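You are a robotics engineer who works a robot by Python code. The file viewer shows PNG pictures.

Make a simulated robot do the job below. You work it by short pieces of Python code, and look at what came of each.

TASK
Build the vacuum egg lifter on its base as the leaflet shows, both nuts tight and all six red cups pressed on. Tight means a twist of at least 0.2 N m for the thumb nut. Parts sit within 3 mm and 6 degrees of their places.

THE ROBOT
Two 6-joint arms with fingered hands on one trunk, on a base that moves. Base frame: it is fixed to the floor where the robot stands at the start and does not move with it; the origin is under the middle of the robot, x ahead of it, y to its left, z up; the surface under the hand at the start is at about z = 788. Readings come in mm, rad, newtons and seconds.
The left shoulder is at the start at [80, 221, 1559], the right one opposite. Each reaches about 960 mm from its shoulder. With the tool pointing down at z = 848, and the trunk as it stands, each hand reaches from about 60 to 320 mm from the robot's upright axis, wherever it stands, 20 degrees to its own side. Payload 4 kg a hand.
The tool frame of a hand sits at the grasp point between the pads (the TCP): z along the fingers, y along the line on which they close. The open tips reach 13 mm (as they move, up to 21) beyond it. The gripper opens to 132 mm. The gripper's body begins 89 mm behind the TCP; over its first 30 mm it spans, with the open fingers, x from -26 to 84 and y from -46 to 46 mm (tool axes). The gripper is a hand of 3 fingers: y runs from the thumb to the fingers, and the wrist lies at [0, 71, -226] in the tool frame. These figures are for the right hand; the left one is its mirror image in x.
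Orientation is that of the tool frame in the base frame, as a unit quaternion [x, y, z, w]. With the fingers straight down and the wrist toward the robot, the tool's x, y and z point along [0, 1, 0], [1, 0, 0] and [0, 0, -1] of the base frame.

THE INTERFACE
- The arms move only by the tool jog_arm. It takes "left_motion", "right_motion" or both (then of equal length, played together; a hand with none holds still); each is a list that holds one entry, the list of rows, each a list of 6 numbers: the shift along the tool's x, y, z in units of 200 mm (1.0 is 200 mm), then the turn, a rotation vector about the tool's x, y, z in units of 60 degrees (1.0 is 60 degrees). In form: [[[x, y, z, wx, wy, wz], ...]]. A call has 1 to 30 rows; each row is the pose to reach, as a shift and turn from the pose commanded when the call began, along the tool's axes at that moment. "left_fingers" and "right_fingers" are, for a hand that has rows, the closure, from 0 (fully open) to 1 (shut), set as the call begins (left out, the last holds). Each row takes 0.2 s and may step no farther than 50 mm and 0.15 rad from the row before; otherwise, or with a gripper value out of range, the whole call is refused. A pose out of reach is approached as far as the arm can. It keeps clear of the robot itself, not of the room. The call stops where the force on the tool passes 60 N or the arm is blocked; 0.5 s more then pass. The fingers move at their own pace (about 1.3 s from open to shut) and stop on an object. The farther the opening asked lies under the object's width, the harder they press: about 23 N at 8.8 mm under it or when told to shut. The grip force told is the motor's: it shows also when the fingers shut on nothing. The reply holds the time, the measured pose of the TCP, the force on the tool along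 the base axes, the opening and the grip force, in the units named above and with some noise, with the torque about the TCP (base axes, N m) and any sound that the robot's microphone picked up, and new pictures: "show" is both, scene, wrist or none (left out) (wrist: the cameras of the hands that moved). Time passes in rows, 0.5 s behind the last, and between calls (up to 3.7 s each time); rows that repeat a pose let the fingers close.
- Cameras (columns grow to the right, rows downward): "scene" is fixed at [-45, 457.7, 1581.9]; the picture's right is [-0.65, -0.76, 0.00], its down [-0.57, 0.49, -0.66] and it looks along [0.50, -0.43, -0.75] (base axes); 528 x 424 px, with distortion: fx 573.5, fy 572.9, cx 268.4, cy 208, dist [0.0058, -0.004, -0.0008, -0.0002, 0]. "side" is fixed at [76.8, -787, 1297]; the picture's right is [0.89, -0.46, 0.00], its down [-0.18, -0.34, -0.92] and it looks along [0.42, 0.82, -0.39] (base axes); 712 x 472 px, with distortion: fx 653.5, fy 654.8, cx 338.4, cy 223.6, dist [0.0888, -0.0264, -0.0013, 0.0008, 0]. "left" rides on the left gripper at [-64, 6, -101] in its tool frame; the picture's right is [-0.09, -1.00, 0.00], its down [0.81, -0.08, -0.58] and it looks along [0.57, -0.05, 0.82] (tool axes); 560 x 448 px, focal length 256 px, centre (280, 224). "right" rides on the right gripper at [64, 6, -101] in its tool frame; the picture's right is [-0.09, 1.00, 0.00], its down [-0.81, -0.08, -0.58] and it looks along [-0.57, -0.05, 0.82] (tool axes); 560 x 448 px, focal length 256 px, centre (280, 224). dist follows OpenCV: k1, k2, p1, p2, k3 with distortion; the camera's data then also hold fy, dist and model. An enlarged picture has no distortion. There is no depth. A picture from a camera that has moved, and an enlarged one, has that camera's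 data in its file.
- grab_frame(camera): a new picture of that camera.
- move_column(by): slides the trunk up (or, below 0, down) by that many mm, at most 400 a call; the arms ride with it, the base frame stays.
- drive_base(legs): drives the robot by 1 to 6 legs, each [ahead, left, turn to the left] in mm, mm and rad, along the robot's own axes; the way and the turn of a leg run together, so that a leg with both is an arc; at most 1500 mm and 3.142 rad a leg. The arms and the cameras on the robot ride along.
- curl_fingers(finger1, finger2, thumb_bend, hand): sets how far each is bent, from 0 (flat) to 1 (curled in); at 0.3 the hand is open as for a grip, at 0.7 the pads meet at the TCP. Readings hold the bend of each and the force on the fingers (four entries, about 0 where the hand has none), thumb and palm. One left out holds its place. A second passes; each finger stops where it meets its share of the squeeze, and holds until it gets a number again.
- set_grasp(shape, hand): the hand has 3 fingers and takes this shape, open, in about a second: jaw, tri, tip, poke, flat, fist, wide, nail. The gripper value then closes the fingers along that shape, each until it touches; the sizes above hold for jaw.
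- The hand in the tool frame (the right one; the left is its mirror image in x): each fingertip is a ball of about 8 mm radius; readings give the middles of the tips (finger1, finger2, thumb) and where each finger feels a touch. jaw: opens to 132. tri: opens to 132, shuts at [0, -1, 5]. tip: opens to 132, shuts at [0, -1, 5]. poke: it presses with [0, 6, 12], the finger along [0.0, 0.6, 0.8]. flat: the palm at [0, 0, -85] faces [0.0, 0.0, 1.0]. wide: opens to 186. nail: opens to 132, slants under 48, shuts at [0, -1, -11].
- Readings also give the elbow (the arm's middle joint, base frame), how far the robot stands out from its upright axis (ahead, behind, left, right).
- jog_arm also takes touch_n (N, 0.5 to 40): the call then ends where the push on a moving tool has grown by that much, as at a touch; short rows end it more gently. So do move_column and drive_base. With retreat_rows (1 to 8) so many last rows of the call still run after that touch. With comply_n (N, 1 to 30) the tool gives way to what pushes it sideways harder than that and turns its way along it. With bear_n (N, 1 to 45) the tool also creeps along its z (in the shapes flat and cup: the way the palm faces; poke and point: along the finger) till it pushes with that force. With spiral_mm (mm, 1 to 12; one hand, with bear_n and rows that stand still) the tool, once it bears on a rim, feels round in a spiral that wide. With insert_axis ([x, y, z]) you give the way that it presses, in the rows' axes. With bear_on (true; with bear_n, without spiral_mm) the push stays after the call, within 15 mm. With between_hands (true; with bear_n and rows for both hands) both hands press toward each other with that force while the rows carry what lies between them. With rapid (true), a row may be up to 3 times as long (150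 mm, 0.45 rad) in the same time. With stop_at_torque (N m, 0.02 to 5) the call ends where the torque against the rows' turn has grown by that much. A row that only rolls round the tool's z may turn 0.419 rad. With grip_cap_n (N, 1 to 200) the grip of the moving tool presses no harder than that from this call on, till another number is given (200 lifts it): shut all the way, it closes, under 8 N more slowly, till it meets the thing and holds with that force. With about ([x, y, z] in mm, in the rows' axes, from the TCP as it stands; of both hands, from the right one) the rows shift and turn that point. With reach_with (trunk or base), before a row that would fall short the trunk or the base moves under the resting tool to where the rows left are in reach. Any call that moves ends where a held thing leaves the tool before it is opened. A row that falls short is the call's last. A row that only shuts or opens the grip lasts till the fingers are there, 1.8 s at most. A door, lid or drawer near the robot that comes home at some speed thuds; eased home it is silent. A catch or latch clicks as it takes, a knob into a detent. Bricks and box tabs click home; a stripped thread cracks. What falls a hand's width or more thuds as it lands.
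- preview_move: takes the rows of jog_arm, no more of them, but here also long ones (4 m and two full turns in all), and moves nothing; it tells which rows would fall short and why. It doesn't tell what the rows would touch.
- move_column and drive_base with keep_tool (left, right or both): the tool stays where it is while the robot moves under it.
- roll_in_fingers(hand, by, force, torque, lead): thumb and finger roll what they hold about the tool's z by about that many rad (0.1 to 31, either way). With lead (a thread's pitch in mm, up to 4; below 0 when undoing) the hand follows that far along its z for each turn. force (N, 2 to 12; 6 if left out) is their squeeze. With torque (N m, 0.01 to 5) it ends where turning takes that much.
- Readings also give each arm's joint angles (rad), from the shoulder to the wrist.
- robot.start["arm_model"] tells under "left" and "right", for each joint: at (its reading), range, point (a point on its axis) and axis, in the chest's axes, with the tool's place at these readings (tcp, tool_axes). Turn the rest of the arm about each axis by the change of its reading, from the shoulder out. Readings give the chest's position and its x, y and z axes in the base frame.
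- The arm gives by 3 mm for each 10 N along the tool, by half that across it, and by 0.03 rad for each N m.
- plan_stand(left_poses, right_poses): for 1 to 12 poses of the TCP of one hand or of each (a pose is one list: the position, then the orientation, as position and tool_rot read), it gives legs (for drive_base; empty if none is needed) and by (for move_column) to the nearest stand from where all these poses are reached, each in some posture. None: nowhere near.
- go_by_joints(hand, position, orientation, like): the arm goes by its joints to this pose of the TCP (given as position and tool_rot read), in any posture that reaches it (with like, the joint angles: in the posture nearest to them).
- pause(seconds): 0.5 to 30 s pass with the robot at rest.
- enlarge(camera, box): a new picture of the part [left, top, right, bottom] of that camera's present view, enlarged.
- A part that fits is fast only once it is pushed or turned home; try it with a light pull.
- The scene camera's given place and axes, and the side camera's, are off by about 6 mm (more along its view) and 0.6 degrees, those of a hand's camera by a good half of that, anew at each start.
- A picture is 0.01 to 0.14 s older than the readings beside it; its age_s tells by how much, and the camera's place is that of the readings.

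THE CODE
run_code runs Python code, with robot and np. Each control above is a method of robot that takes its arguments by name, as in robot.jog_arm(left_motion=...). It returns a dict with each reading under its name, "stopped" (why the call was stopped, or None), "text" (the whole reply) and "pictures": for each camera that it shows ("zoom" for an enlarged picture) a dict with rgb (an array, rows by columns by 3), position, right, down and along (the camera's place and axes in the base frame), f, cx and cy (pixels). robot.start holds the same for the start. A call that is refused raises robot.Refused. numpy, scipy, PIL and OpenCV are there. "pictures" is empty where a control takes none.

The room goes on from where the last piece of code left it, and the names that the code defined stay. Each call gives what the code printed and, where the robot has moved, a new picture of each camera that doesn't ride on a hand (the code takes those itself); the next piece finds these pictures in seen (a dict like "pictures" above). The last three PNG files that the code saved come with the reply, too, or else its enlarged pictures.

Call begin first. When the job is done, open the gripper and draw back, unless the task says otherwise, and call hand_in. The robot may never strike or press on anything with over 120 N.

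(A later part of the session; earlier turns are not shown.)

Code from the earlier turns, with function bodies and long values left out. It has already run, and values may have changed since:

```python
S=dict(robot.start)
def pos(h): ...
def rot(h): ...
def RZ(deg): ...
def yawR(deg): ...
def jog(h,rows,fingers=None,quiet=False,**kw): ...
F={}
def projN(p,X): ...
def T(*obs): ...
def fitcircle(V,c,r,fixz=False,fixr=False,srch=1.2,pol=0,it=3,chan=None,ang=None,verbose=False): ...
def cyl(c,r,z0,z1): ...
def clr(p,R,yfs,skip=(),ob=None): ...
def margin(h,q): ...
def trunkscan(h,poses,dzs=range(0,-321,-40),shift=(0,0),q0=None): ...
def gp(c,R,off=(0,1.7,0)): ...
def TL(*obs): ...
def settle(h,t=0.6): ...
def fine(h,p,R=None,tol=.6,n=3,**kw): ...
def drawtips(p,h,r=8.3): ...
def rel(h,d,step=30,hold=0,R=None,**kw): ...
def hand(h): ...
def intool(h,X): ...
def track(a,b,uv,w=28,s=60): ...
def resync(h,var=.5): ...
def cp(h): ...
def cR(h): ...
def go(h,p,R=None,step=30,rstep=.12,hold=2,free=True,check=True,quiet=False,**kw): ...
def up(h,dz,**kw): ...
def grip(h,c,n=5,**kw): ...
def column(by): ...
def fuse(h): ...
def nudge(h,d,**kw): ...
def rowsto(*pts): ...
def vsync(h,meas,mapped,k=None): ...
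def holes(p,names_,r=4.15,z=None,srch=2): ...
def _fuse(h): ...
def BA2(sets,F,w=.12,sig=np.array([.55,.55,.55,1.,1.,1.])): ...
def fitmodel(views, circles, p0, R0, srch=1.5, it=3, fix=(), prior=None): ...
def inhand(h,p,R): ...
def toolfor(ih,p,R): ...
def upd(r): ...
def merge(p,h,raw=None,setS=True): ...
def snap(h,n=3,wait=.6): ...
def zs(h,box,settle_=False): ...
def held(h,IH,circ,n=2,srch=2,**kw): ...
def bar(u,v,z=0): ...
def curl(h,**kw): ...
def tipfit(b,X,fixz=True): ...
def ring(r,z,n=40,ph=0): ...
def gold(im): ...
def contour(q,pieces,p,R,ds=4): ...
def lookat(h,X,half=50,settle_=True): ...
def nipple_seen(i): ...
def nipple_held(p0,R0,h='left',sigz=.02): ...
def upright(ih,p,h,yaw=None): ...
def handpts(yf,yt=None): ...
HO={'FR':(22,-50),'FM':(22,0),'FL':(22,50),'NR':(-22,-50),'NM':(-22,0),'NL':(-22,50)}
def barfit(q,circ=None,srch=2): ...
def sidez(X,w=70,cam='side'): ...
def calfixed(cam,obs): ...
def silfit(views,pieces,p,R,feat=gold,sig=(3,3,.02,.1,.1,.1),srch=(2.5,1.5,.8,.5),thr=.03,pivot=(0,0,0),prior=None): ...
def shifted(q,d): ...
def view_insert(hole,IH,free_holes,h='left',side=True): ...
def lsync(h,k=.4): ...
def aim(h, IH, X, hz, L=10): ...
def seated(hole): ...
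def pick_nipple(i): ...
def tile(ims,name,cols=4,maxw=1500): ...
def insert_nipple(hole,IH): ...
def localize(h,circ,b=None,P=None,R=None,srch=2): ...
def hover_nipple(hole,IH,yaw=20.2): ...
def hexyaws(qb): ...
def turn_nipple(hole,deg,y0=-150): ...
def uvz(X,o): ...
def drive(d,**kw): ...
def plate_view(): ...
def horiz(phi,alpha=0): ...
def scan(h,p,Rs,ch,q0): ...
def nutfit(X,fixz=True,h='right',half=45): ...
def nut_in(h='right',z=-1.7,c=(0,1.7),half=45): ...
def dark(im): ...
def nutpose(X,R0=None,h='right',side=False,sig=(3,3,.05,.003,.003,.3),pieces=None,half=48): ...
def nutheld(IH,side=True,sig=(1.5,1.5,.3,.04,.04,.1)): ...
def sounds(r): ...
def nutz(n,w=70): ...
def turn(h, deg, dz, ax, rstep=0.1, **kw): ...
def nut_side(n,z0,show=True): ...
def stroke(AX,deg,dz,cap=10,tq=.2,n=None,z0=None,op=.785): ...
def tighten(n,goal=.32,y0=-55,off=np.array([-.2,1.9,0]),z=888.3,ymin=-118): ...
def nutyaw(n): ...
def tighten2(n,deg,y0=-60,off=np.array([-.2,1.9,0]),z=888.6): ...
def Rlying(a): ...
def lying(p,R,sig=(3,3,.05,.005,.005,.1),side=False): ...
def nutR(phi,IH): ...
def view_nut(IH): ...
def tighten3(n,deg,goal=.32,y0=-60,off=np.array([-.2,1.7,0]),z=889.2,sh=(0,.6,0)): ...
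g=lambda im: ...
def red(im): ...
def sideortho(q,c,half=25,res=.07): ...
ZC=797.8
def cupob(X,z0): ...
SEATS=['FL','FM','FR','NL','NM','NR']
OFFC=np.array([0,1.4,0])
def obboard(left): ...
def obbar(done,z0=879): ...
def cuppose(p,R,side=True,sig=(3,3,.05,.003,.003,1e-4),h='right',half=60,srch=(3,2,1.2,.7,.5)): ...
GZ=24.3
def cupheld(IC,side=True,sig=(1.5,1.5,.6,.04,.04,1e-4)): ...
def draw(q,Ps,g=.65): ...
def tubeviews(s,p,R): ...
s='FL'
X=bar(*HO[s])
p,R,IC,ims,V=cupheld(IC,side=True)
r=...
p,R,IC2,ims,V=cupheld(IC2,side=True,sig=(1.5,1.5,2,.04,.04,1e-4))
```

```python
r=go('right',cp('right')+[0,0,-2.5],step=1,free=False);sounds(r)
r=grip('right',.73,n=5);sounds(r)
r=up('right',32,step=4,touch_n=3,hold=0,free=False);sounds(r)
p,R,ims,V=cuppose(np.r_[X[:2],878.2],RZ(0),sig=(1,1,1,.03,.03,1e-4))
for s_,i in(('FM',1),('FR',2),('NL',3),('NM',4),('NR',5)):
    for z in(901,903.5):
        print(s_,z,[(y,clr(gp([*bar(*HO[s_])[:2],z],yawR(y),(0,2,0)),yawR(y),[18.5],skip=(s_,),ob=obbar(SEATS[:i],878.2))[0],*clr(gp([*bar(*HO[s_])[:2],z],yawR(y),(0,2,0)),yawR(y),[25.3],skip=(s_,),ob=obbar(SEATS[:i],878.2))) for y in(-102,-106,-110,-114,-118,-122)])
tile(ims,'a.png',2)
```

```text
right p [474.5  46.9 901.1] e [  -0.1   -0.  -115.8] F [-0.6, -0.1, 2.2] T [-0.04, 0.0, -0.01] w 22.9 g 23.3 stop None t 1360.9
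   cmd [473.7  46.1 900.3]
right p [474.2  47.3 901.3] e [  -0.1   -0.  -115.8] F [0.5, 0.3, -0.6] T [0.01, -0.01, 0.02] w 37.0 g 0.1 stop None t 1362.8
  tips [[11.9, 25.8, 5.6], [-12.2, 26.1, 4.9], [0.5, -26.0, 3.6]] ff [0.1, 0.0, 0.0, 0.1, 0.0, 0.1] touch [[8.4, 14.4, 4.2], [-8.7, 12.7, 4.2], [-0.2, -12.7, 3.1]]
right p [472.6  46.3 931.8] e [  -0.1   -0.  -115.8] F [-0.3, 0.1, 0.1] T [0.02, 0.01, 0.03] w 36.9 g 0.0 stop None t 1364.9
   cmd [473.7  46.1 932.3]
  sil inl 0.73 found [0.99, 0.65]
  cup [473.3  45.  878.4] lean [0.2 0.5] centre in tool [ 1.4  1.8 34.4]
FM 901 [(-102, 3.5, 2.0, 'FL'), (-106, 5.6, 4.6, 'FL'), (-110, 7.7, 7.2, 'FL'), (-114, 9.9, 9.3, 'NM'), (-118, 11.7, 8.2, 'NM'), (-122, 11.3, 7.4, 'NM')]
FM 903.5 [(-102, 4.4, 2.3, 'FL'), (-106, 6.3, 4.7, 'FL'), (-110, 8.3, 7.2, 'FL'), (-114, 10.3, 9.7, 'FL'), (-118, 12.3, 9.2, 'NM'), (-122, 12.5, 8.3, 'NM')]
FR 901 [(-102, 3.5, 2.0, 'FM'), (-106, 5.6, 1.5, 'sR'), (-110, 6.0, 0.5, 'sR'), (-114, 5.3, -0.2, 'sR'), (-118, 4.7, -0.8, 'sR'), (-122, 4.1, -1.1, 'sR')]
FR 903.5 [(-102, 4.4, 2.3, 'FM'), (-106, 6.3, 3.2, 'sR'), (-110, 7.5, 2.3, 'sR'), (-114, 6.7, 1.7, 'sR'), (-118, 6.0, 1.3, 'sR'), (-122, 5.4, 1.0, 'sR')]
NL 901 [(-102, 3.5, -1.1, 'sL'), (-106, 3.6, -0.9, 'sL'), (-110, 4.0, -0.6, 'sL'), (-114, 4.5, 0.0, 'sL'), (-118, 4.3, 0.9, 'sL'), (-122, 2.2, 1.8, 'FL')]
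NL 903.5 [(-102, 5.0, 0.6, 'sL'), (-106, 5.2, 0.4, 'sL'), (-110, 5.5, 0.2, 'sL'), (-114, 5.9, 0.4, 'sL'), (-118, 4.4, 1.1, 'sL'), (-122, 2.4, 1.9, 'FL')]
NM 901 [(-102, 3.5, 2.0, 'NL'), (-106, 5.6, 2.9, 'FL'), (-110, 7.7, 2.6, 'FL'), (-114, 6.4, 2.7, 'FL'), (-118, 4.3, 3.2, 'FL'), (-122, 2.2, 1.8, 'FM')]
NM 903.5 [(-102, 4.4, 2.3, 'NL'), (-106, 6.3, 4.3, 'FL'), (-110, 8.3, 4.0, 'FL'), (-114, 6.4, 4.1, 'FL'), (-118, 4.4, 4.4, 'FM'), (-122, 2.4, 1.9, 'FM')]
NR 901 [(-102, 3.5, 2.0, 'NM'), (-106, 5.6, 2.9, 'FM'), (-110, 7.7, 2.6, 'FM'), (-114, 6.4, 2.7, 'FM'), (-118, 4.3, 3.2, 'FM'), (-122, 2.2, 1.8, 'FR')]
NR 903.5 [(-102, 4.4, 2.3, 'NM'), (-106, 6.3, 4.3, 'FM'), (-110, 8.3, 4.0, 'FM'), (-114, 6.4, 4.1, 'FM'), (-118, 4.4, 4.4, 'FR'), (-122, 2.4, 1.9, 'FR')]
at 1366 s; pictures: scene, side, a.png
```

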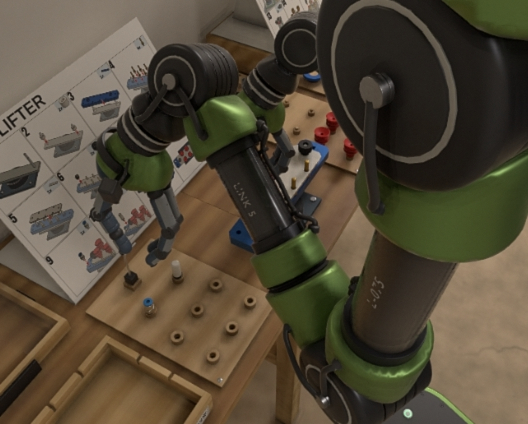

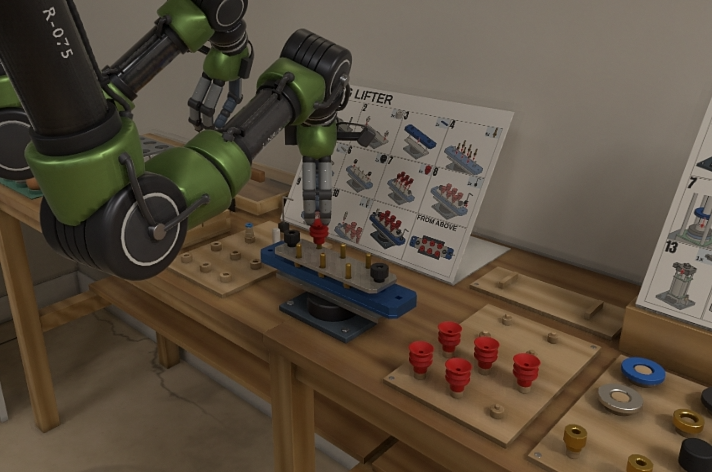

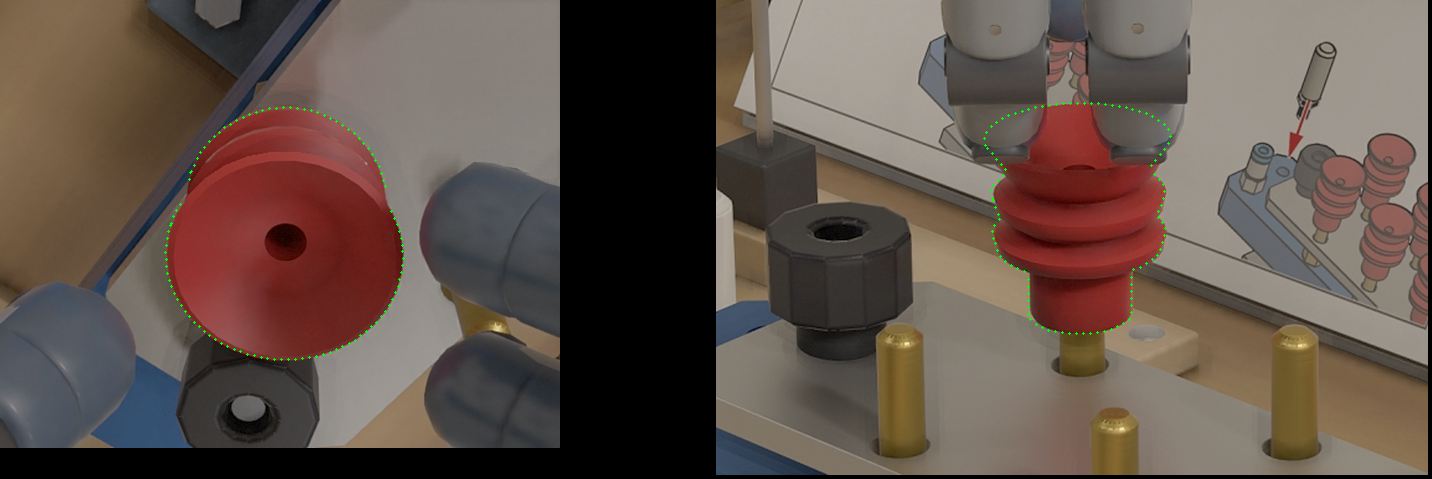

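```python
def heard(r): return [l for l in r['text'].split('\n') if 'heard' in l]
def pick_cup(c,yaw=-116):
    Rr=yawR(yaw)
    if cp('right')[2]<945: go('right',[*cp('right')[:2],948],step=12,quiet=True)
    go('right',gp([*F[c][:2],945],Rr,OFFC),Rr,step=30,fingers=.72,quiet=True)
    go('right',gp([*F[c][:2],ZC+GZ+32],Rr,OFFC),Rr,step=15,quiet=True)
    p,R,ims,V=cuppose([*F[c][:2],ZC],RZ(0),side=False,sig=(3,3,.5,.003,.003,1e-4))
    if np.linalg.norm((p-F[c])[:2])>2.5: tile(ims,'a.png',2);raise Exception('cup not where expected')
    vsync('right',p,F[c])
    r=go('right',gp([*F[c][:2],ZC+GZ],Rr,OFFC),Rr,step=3,touch_n=2.5,hold=0,free=False,quiet=True)
    if r['stopped']: raise Exception('touched on the way down')
    jog('right',[[0]*6]*6,fingers=1.0,grip_cap_n=12,quiet=True)
    up('right',6,step=2,free=False,quiet=True);up('right',12,step=3,free=False,quiet=True)
    print('  width',S['right_width'],S['right_finger forces'])
    if not 19<S['right_width']<26: raise Exception('bad grip')
    go('right',[*cp('right')[:2],950],step=18,quiet=True)
    p,R,IC,ims,V=cupheld(IC0,side=False);return IC,ims
IC0=(IC[0].copy(),IC[1])
def hover_cup(s,IC,yaw):
    X=bar(*HO[s]);Rr=yawR(yaw)
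    tp,Rt=toolfor(IC,[*X[:2],927],Rr*IC[1]);go('right',tp,Rt,step=25,quiet=True)
    tp,Rt=toolfor(IC,[*X[:2],897],Rr*IC[1]);go('right',tp,Rt,step=6,quiet=True)
    for t in range(4):
        p,R,IC,ims,V=cupheld(IC,side=True);d=(p-X)[:2];print('  off',d.round(2))
        if np.linalg.norm(d)<.9: break
        go('right',cp('right')-np.r_[.7*d,0],step=1,free=False,quiet=True)
    return IC,d,ims+tubeviews(s,p,R)
def seat_cup(s,IC,d):
    X=bar(*HO[s]);snd=[]
    for t in range(4):
        z=(pos('right')+rot('right').apply(IC[0]))[2]
        r=go('right',cp('right')+[-.4*d[0],-.4*d[1],878.6-z],step=1,touch_n=3.5,hold=0,free=False,quiet=True);snd+=heard(r)
        p,R,IC2,ims,V=cupheld(IC,side=True);d=(p-X)[:2];print('  neck z',round(p[2],1),'off',d.round(2),S['right_wrist_force'],r['stopped'] and 'touch')
        if p[2]<883: break
        go('right',cp('right')+[-.5*d[0],-.5*d[1],1.5],step=1,free=False,quiet=True);d=d*0
    else: tile(ims,'a.png',2);raise Exception('no entry')
    r=jog('right',[[0]*6]*4,fingers=1.0,grip_cap_n=200,quiet=True);snd+=heard(r);Fz=[]
    for i in range(12):
        r=go('right',cp('right')+[0,0,-1.0],step=1,hold=2,free=False,quiet=True);snd+=heard(r);Fz.append(r['right_wrist_force'][2])
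        if Fz[-1]>(8 if snd else 14): break
    print('  push',Fz,snd);Fz=[]
    for i in range(12):
        r=go('right',cp('right')+[0,0,1.0 if not Fz or Fz[-1]>1 else .6],step=1,hold=2,free=False,quiet=True);Fz.append(r['right_wrist_force'][2])
        if heard(r): print('  !!',heard(r))
        if Fz[-1]<-2.2: break
    print('  pull',Fz,S['right_wrist_force'])
    go('right',cp('right')+[0,0,-2.2],step=1,free=False,quiet=True)
    if not snd or Fz[-1]>-2.2: raise Exception('not snapped')
    return release_cup(s)
def release_cup(s):
    X=bar(*HO[s])
    r=jog('right',[[0]*6]*4,fingers=.785,quiet=True);sounds(r)
    r=up('right',5,step=2,touch_n=4,hold=0,free=False,quiet=True);sounds(r)
    r=jog('right',[[0]*6]*3,fingers=.735,quiet=True);sounds(r)
    r=up('right',28,step=4,touch_n=3,hold=0,free=False);sounds(r)
    if r['stopped']: raise Exception('touch when lifting')
    p,R,ims,V=cuppose(np.r_[X[:2],878.3],RZ(0),sig=(1,1,1,.03,.03,1e-4));print('  seated off',(p-X)[:2].round(1));return ims
IC,ims0=pick_cup('c5')
IC,d,ims=hover_cup('FM',IC,-116)
tile(ims,'a.png',2)
```

```text
sil inl 0.98 found [1.0]
  cup [ 510.1 -263.3  797.5] lean [0. 0.] centre in tool [-0.3  3.1 36.7]
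  vsync [1.08 1.14] 0.44
  width 21.6 [4.6, 4.8, 0.0, 0.0, 9.2, 0.1]
  sil inl 0.79 found [0.83]
  cup [ 509.6 -264.4  925.5] lean [ 1.6 -0.5] centre in tool [-0.2  2.3  4.7]
  sil inl 0.67 found [0.8, 0.24]
  cup [491.6  -0.7 897.4] lean [ 1.6 -2.1] centre in tool [-0.6  2.6  5.2]
  off [1.14 1.27]
  sil inl 0.68 found [0.83, 0.26]
  cup [489.9  -1.3 896.8] lean [ 1.3 -2.7] centre in tool [-0.7  2.6  5.3]
  off [-0.5   0.64]
at 1393 s; pictures: scene, side, a.png
```

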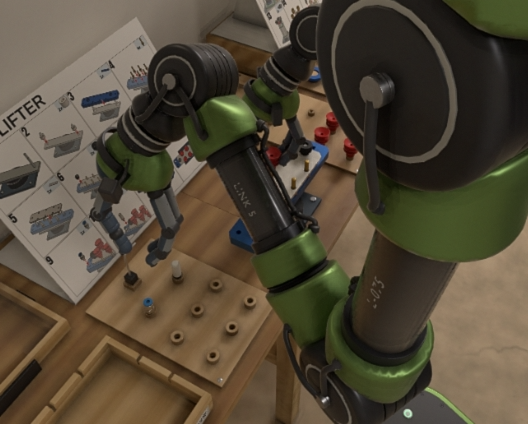

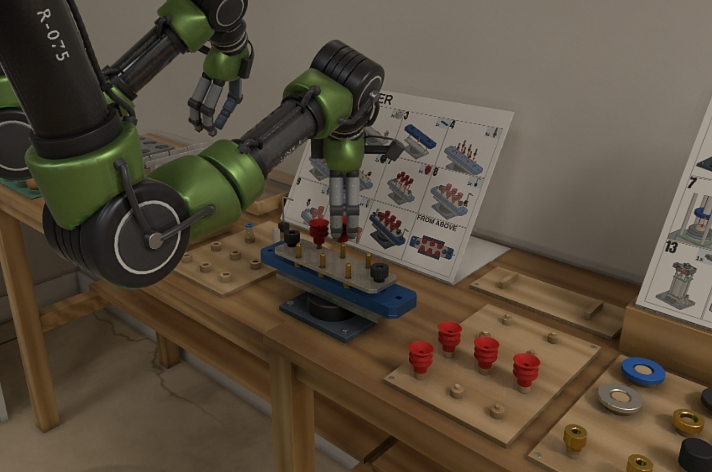

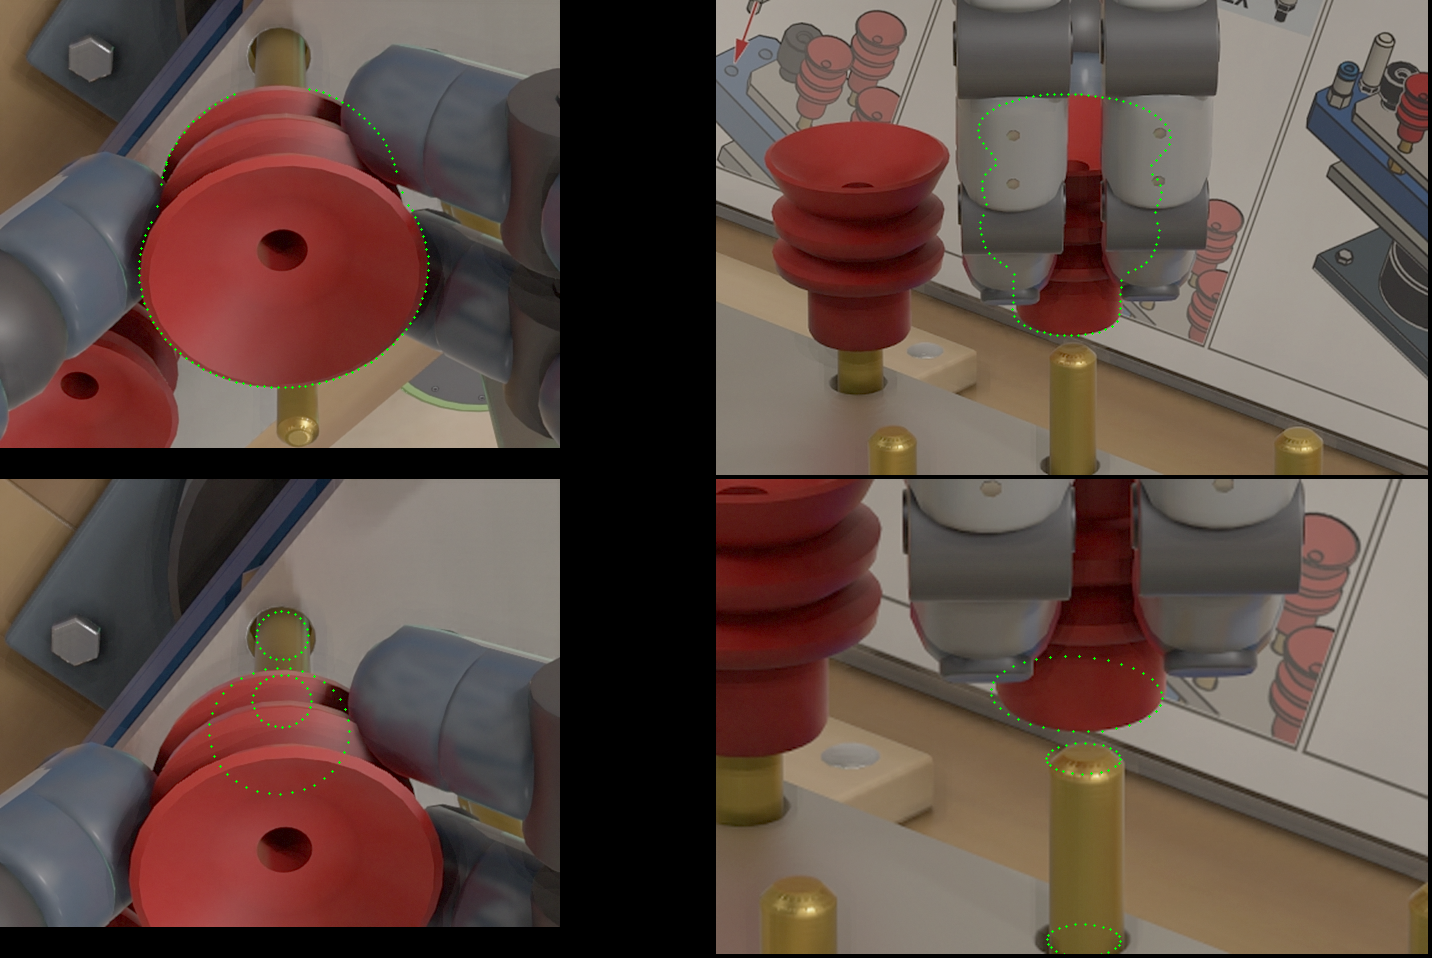

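```python
ims=seat_cup('FM',IC,d)
tile(ims,'a.png',2)
```

```text
sil inl 0.74 found [0.88, 0.24]
  cup [491.4  -0.8 878.5] lean [ 0.9 -1.2] centre in tool [-1.1  2.4  5.5]
  neck z 878.5 off [0.93 1.17] [0.5, -2.6, 0.6] None
  push [0.7, 4.4, 6.4, 7.3, 7.5, 9.6] ['heard: snap']
  pull [8.2, 6.3, 4.6, 2.9, 2.1, -0.3, -3.2] [1.8, 0.8, -3.2]
right p [490.1  -2.  934.9] e [  -0.     0.1 -115.8] F [0.5, -0.2, 0.5] T [0.01, 0.0, -0.02] w 35.9 g 0.0 stop None t 1414.8
   cmd [491.8  -1.1 934.6]
  sil inl 0.73 found [1.0, 0.67]
  cup [490.9  -2.2 878.2] lean [-0.1 -0.1] centre in tool [ 0.5  1.5 37.2]
  seated off [ 0.4 -0.2]
at 1415 s; pictures: scene, side, a.png
```

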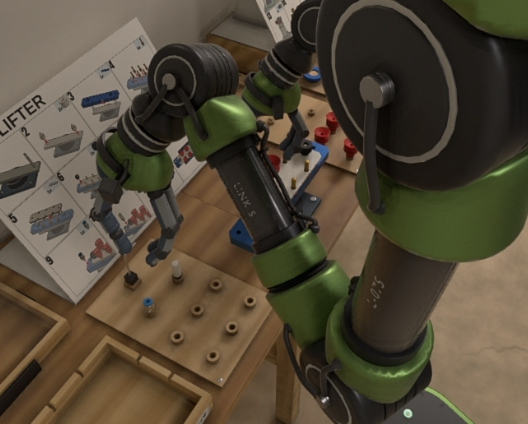

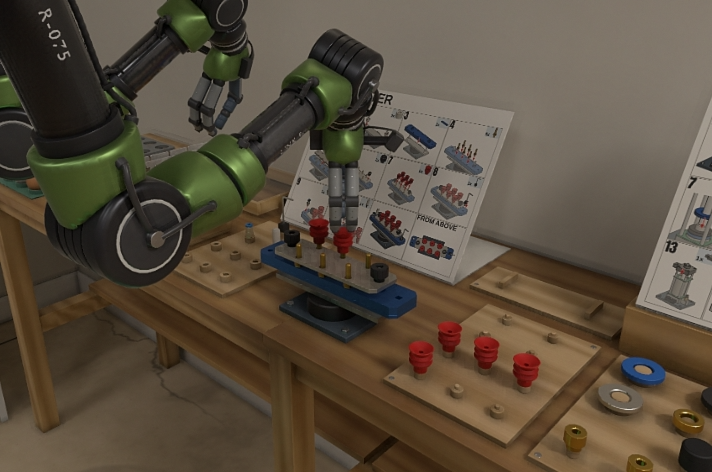

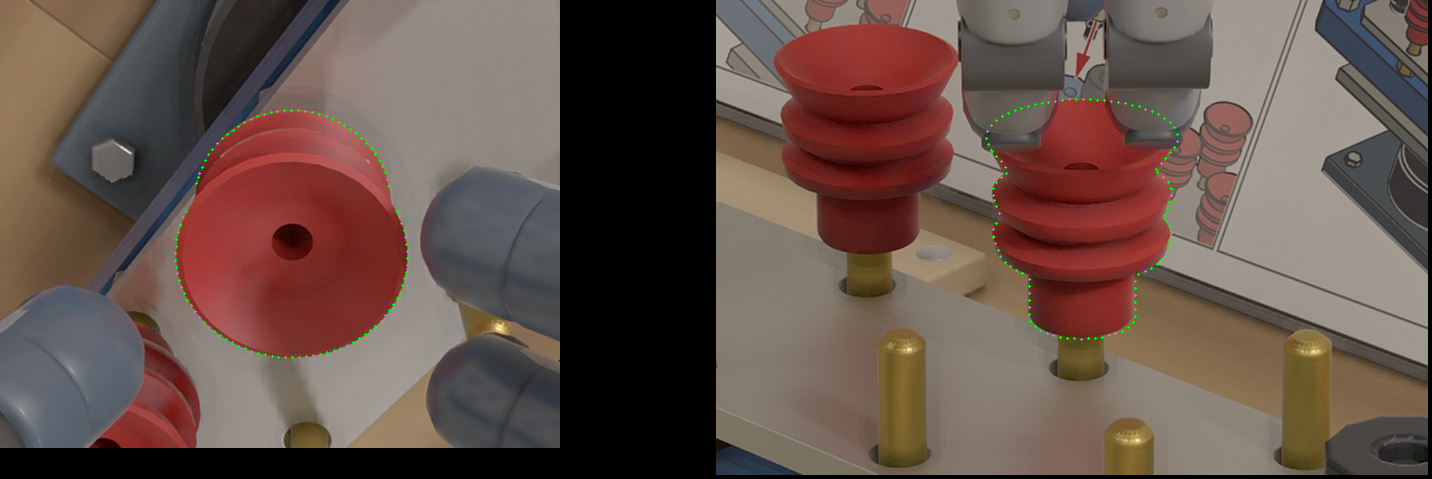

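```python
GZ=24.8
IC,ims0=pick_cup('c4')
IC,d,ims=hover_cup('FR',IC,-109)
tile(ims,'a.png',2)
```

```text
sil inl 0.98 found [1.0]
  cup [ 491.4 -212.1  797.4] lean [0. 0.] centre in tool [-0.6  0.6 38.8]
  vsync [ 0.3  -0.98] 0.38
  width 24.0 [4.0, 3.1, 0.0, 0.1, 7.1, 0.0]
  sil inl 0.81 found [0.91]
  cup [ 494.6 -213.1  928. ] lean [ 0.8 -0.9] centre in tool [1.5 1.8 3.8]
  sil inl 0.59 found [0.83, 0.15]
  cup [510.2 -48.7 897. ] lean [ 0.9 -0.3] centre in tool [2.  1.9 3.5]
  off [2.5  0.22]
  sil inl 0.59 found [0.82, 0.13]
  cup [508.3 -49.5 896.7] lean [0.9 0. ] centre in tool [2.  1.5 3.4]
  off [ 0.61 -0.63]
at 1440 s; pictures: scene, side, a.png
```

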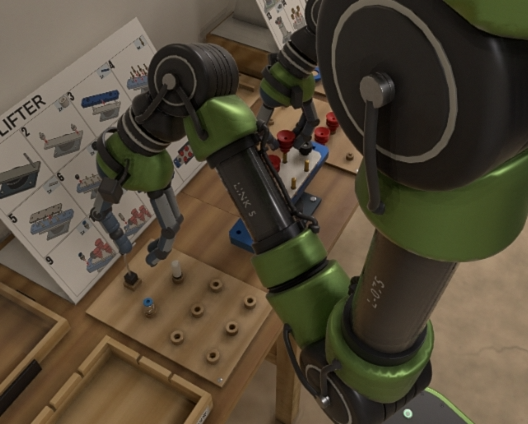

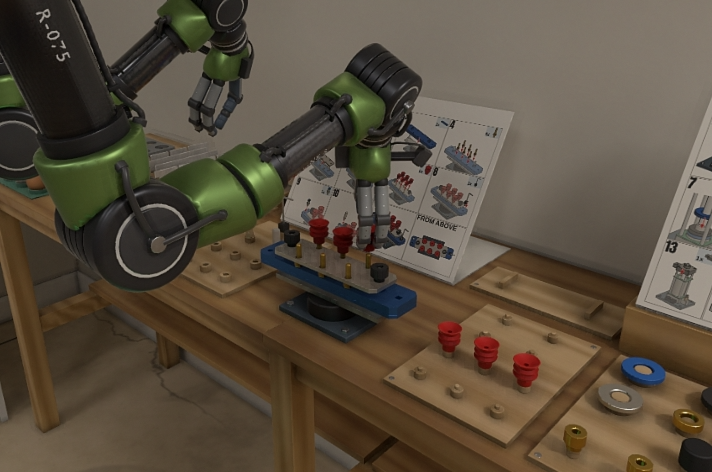

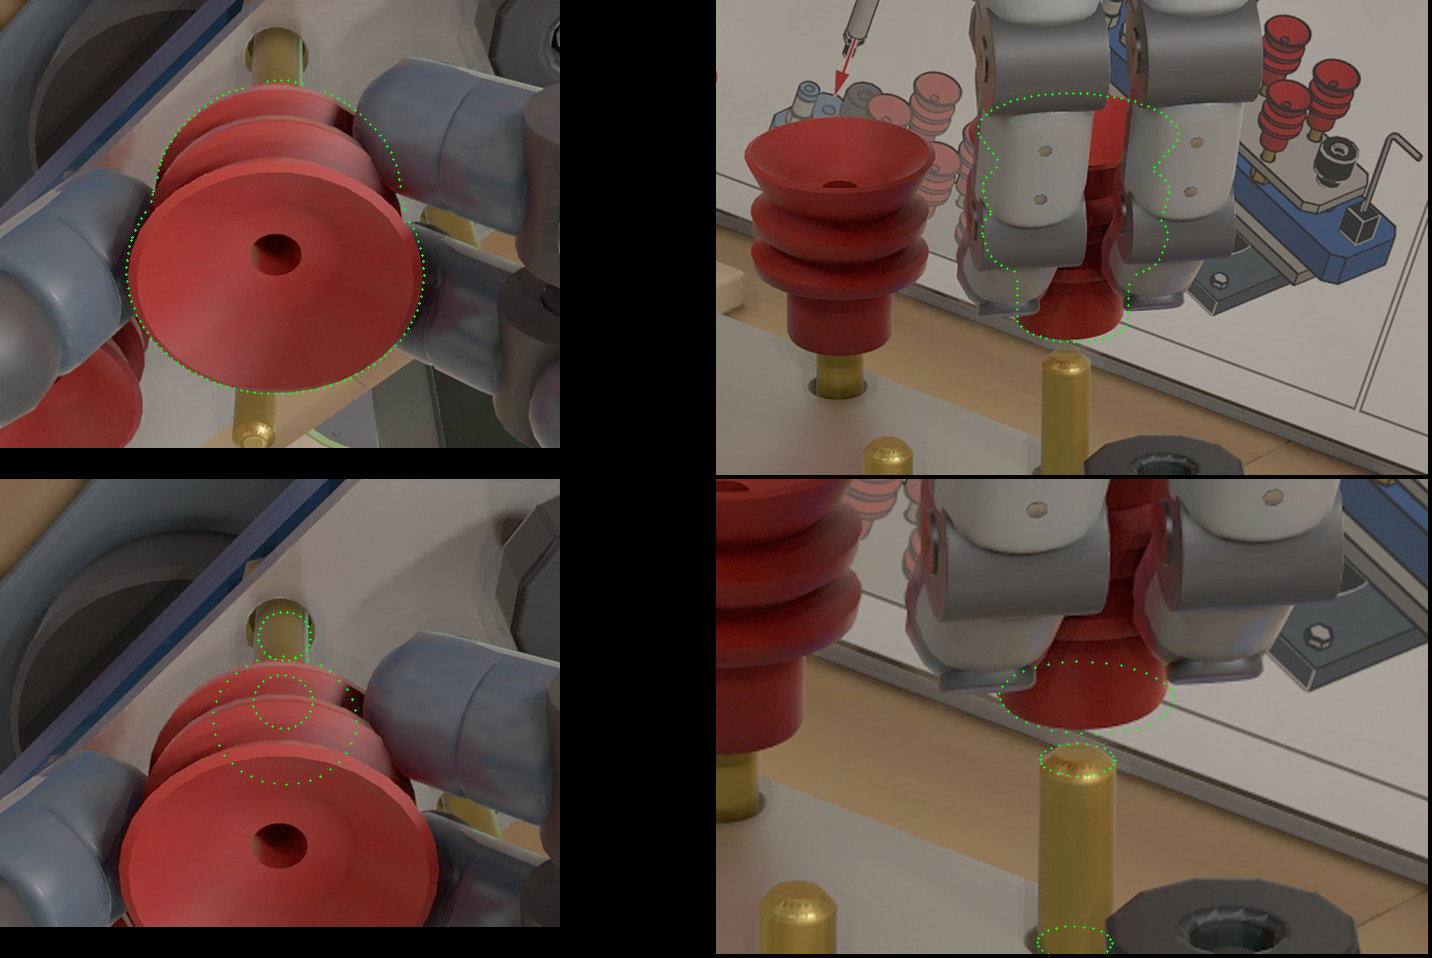

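```python
ims1=seat_cup('FR',IC,d)
IC,ims0=pick_cup('c3')
IC,d,ims=hover_cup('NL',IC,-117)
tile(ims1+ims,'a.png',2)
```

```text
sil inl 0.66 found [0.88, 0.15]
  cup [508.  -48.  879.6] lean [-1.4  1.1] centre in tool [1.6 1.  3.9]
  neck z 879.6 off [0.27 0.89] [0.9, -1.1, 1.7] None
  push [0.4, 4.1, 5.2, 6.7, 7.7, 10.3] ['heard: snap']
  pull [8.7, 5.5, 4.7, 4.5, 1.3, -1.7, -3.5] [1.9, 0.1, -3.5]
right p [506.7 -45.6 931.2] e [  -0.2   -0.3 -109. ] F [-1.0, 0.4, 1.0] T [-0.01, 0.01, 0.02] w 34.6 g 0.0 stop None t 1463.5
   cmd [505.5 -46.8 933.5]
  sil inl 0.65 found [1.0, 0.51]
  cup [508.1 -48.4 877.9] lean [ 0.9 -0.4] centre in tool [ 2.4  2.5 33.7]
  seated off [0.4 0.5]
  sil inl 0.86 found [1.0]
  cup [ 590.9 -293.   796.7] lean [0. 0.] centre in tool [-0.6  1.6 37.3]
  vsync [0.63 0.05] 0.38
  width 22.5 [5.1, 5.2, 0.1, 0.1, 10.0, 0.0]
  sil inl 0.89 found [0.92]
  cup [ 590.3 -294.1  927.6] lean [ 0.6 -3. ] centre in tool [1.7 3.4 4.3]
  sil inl 0.7 found [0.91, 0.21]
  cup [431.8  31.5 897.6] lean [ 0.  -2.9] centre in tool [1.6 3.1 4.5]
  off [-0.04  1.75]
  sil inl 0.8 found [0.9, 0.25]
  cup [431.7  29.4 897.6] lean [-0.1 -2.9] centre in tool [1.7 3.1 4.3]
  off [-0.21 -0.39]
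at 1491 s; pictures: scene, side, a.png
```

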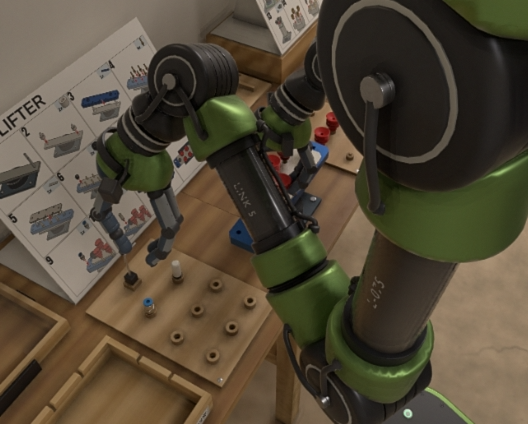

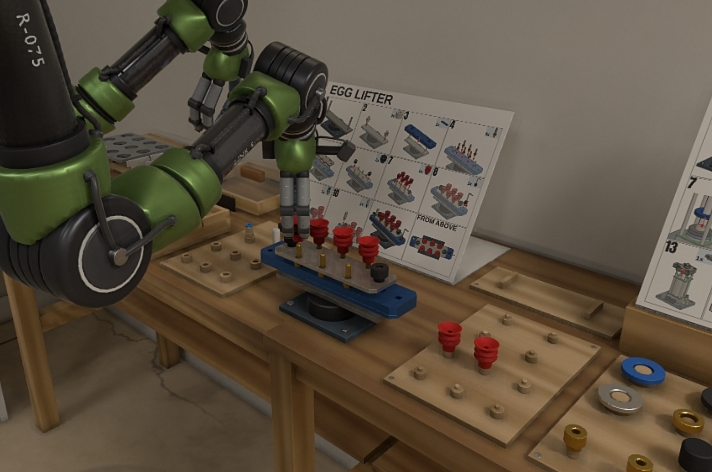

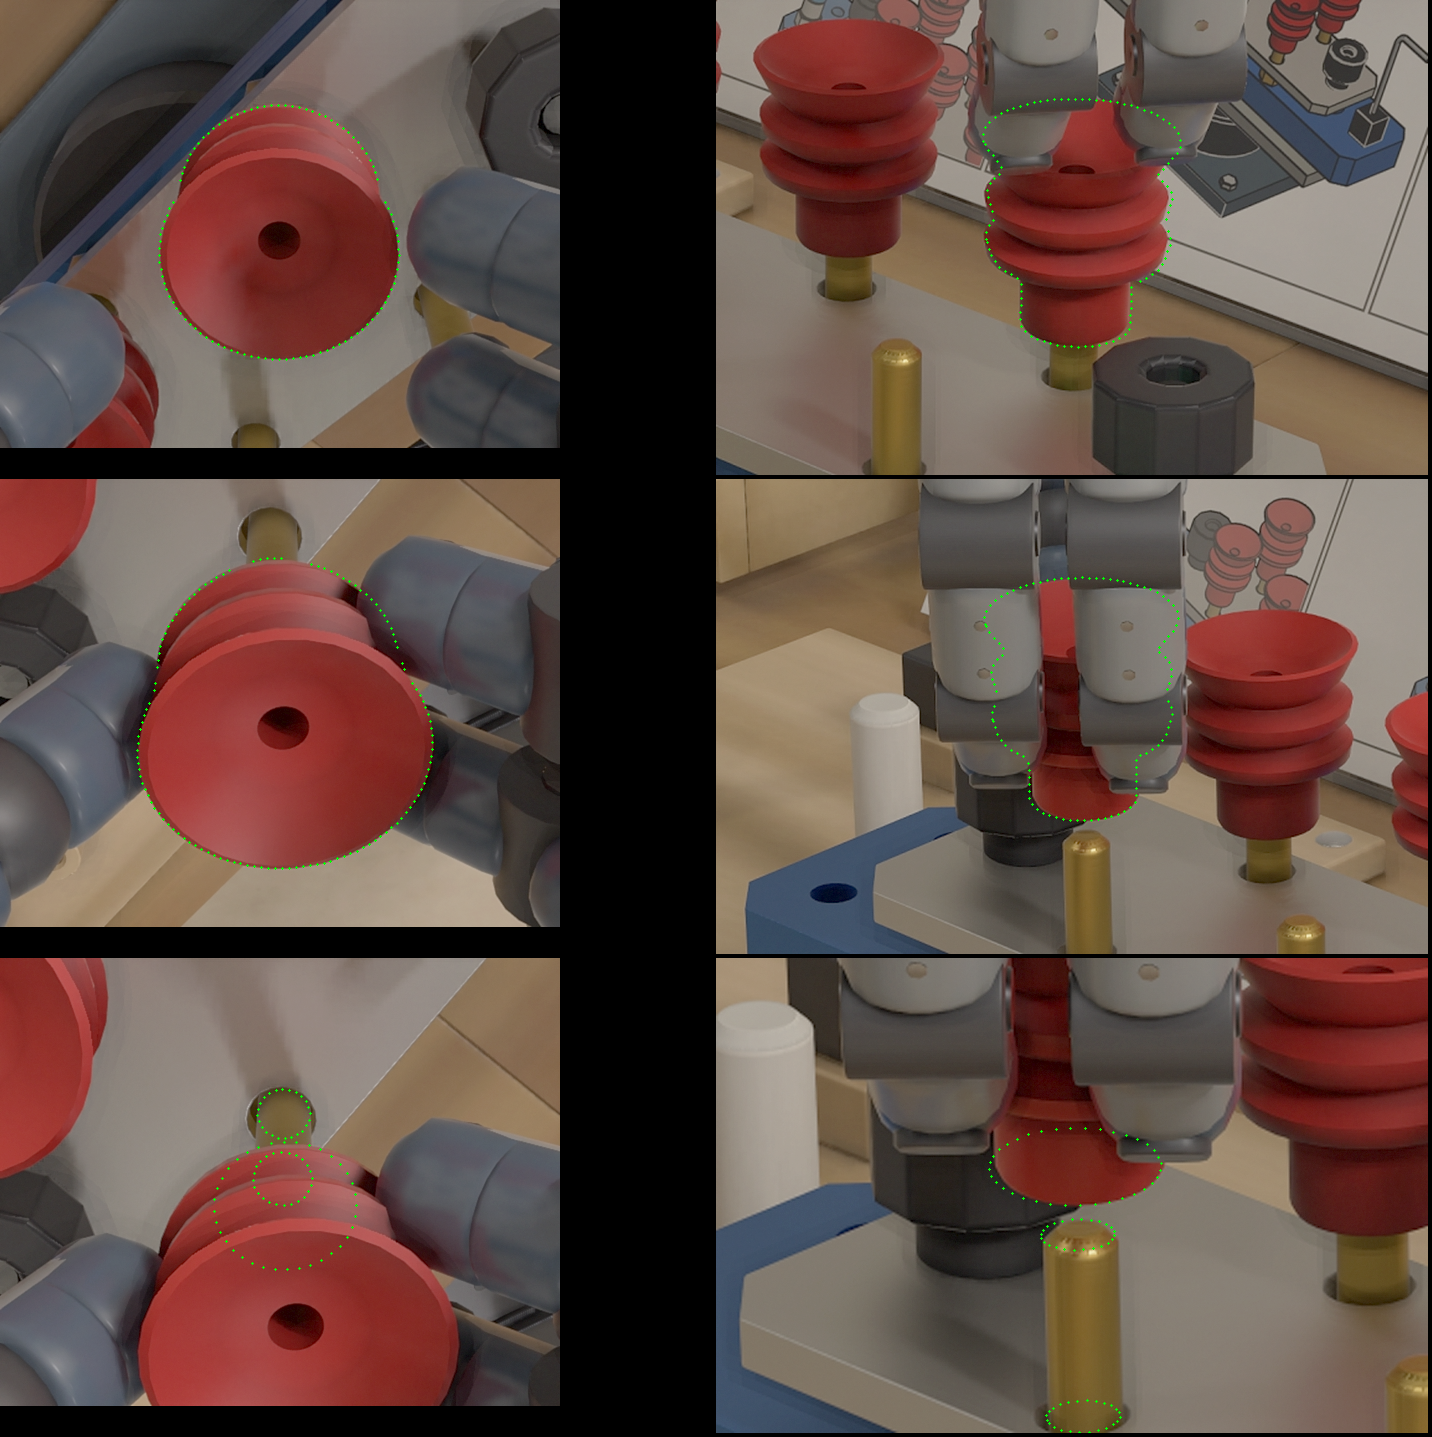

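```python
ims1=seat_cup('NL',IC,d)
IC,ims0=pick_cup('c2')
IC,d,ims=hover_cup('NM',IC,-112)
tile(ims1+ims,'a.png',2)
```

```text
sil inl 0.76 found [0.91, 0.06]
  cup [432.1  30.7 879.3] lean [ 0.2 -3. ] centre in tool [1.7 3.  4.3]
  neck z 879.3 off [0.22 0.92] [0.6, -0.8, -0.8] None
  push [0.2, 3.6, 6.4, 7.5, 11.5] ['heard: snap']
  pull [9.1, 7.5, 4.1, 2.2, -0.6, -0.7, -2.9] [-1.5, 0.6, -2.9]
right p [433.1  31.4 932.8] e [  -0.2    0.1 -116.8] F [0.4, -0.1, 0.2] T [0.03, -0.03, 0.0] w 35.5 g 0.1 stop None t 1512.1
   cmd [432.   31.7 933.6]
  sil inl 0.73 found [1.0, 0.53]
  cup [432.   29.3 877.8] lean [0.1 0.3] centre in tool [ 0.4  2.9 35.9]
  seated off [ 0.2 -0.5]
  sil inl 0.96 found [1.0]
  cup [ 571.3 -241.   797.4] lean [0. 0.] centre in tool [ 0.7 -0.4 36. ]
  vsync [-0.97 -1.  ] 0.43
  width 23.5 [3.7, 3.8, 0.1, 0.1, 7.3, 0.1]
  sil inl 0.75 found [0.85]
  cup [ 572.1 -242.1  927. ] lean [2.3 0.9] centre in tool [1.  1.8 4.2]
  sil inl 0.73 found [0.68, 0.2]
  cup [449.1 -14.5 897.4] lean [ 3.  -0.1] centre in tool [0.8 1.5 3.7]
  off [-0.09  2.61]
  sil inl 0.74 found [0.74, 0.19]
  cup [449.9 -16.8 896.7] lean [1.4 0.4] centre in tool [1.5 1.5 3.8]
  off [0.75 0.36]
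at 1539 s; pictures: scene, side, a.png
```

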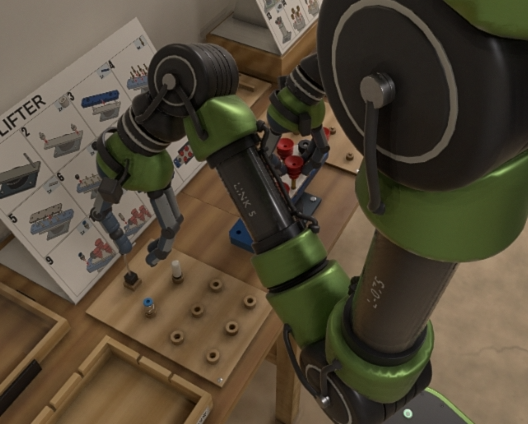

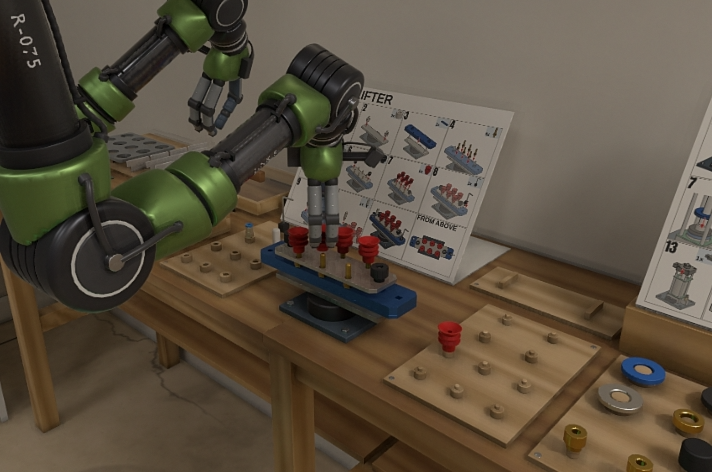

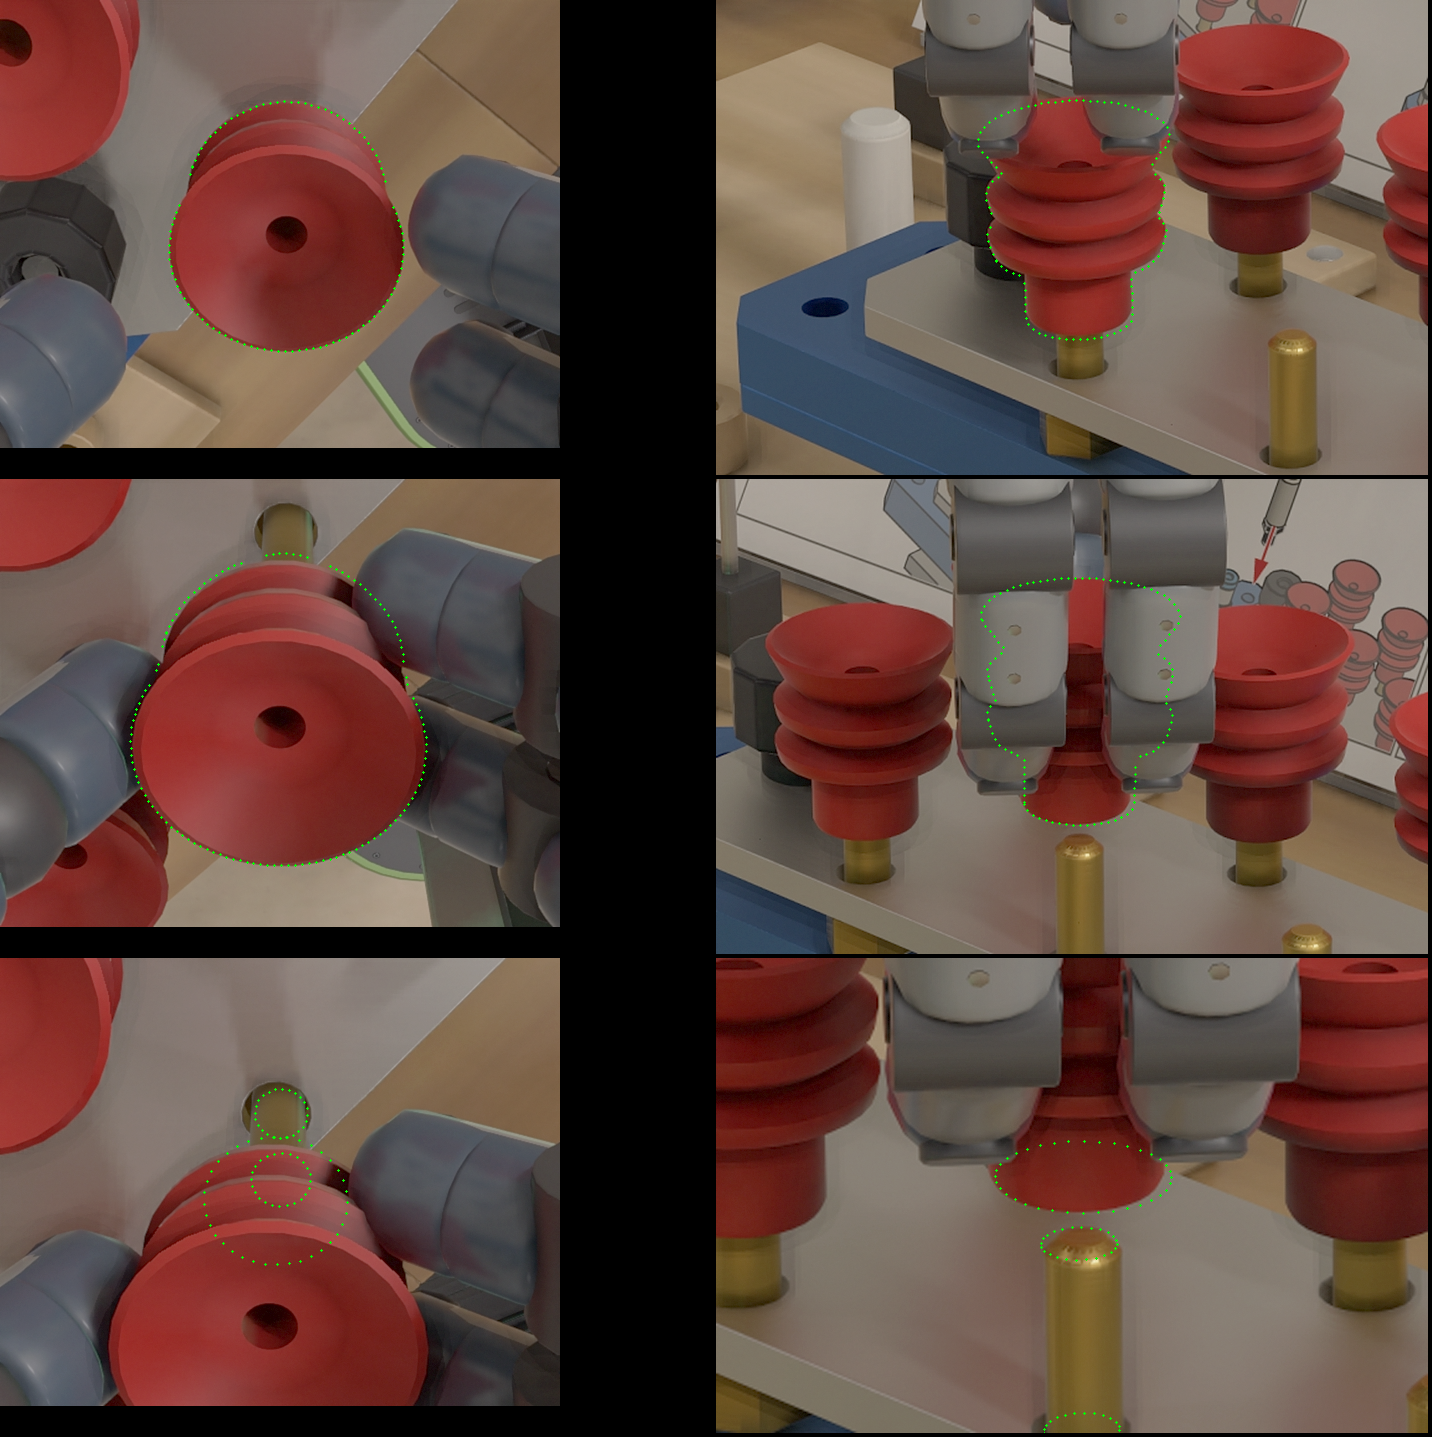

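```python
ims1=seat_cup('NM',IC,d*np.array([.3,1]))
IC,ims0=pick_cup('c1')
IC,d,ims=hover_cup('NR',IC,-112)
tile(ims1+ims,'a.png',2)
```

```text
sil inl 0.78 found [0.86, 0.21]
  cup [449.3 -17.1 879. ] lean [4.  0.5] centre in tool [0.2 1.  5.2]
  neck z 879.0 off [0.19 0.01] [-0.5, -0.1, 0.5] None
  push [0.3, 2.7, 5.5, 7.6, 11.2] ['heard: snap']
  pull [6.1, 7.4, 2.7, 0.5, -1.4, -1.0, -4.1] [-0.1, 0.9, -4.1]
right p [449.4 -14.7 933.1] e [  -0.1   -0.1 -112.1] F [0.6, 0.0, 0.3] T [-0.01, 0.01, 0.02] w 35.9 g 0.0 stop None t 1560.9
   cmd [449.4 -16.5 934.1]
  sil inl 0.74 found [1.0, 0.62]
  cup [449.7 -16.8 878.3] lean [ 0.5 -0.2] centre in tool [ 0.3  1.8 35.4]
  seated off [0.5 0.3]
  sil inl 0.97 found [1.0]
  cup [ 552.7 -189.9  797.6] lean [0. 0.] centre in tool [-1.  -0.1 38. ]
  vsync [ 0.32 -1.4 ] 0.36
  width 22.9 [5.2, 5.3, 0.0, 0.1, 10.3, 0.0]
  sil inl 0.72 found [0.73]
  cup [ 553.7 -189.4  925.7] lean [0.7 1.9] centre in tool [0.7 2.3 4.2]
  sil inl 0.71 found [0.8, 0.23]
  cup [465.7 -62.5 896.7] lean [2.9 1.4] centre in tool [-0.5  1.7  5.3]
  off [-0.69  1.62]
  sil inl 0.68 found [0.78, 0.26]
  cup [466.1 -63.9 896.7] lean [3.1 1.4] centre in tool [-0.   1.7  4.8]
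  off [-0.32  0.18]
at 1586 s; pictures: scene, side, a.png
```

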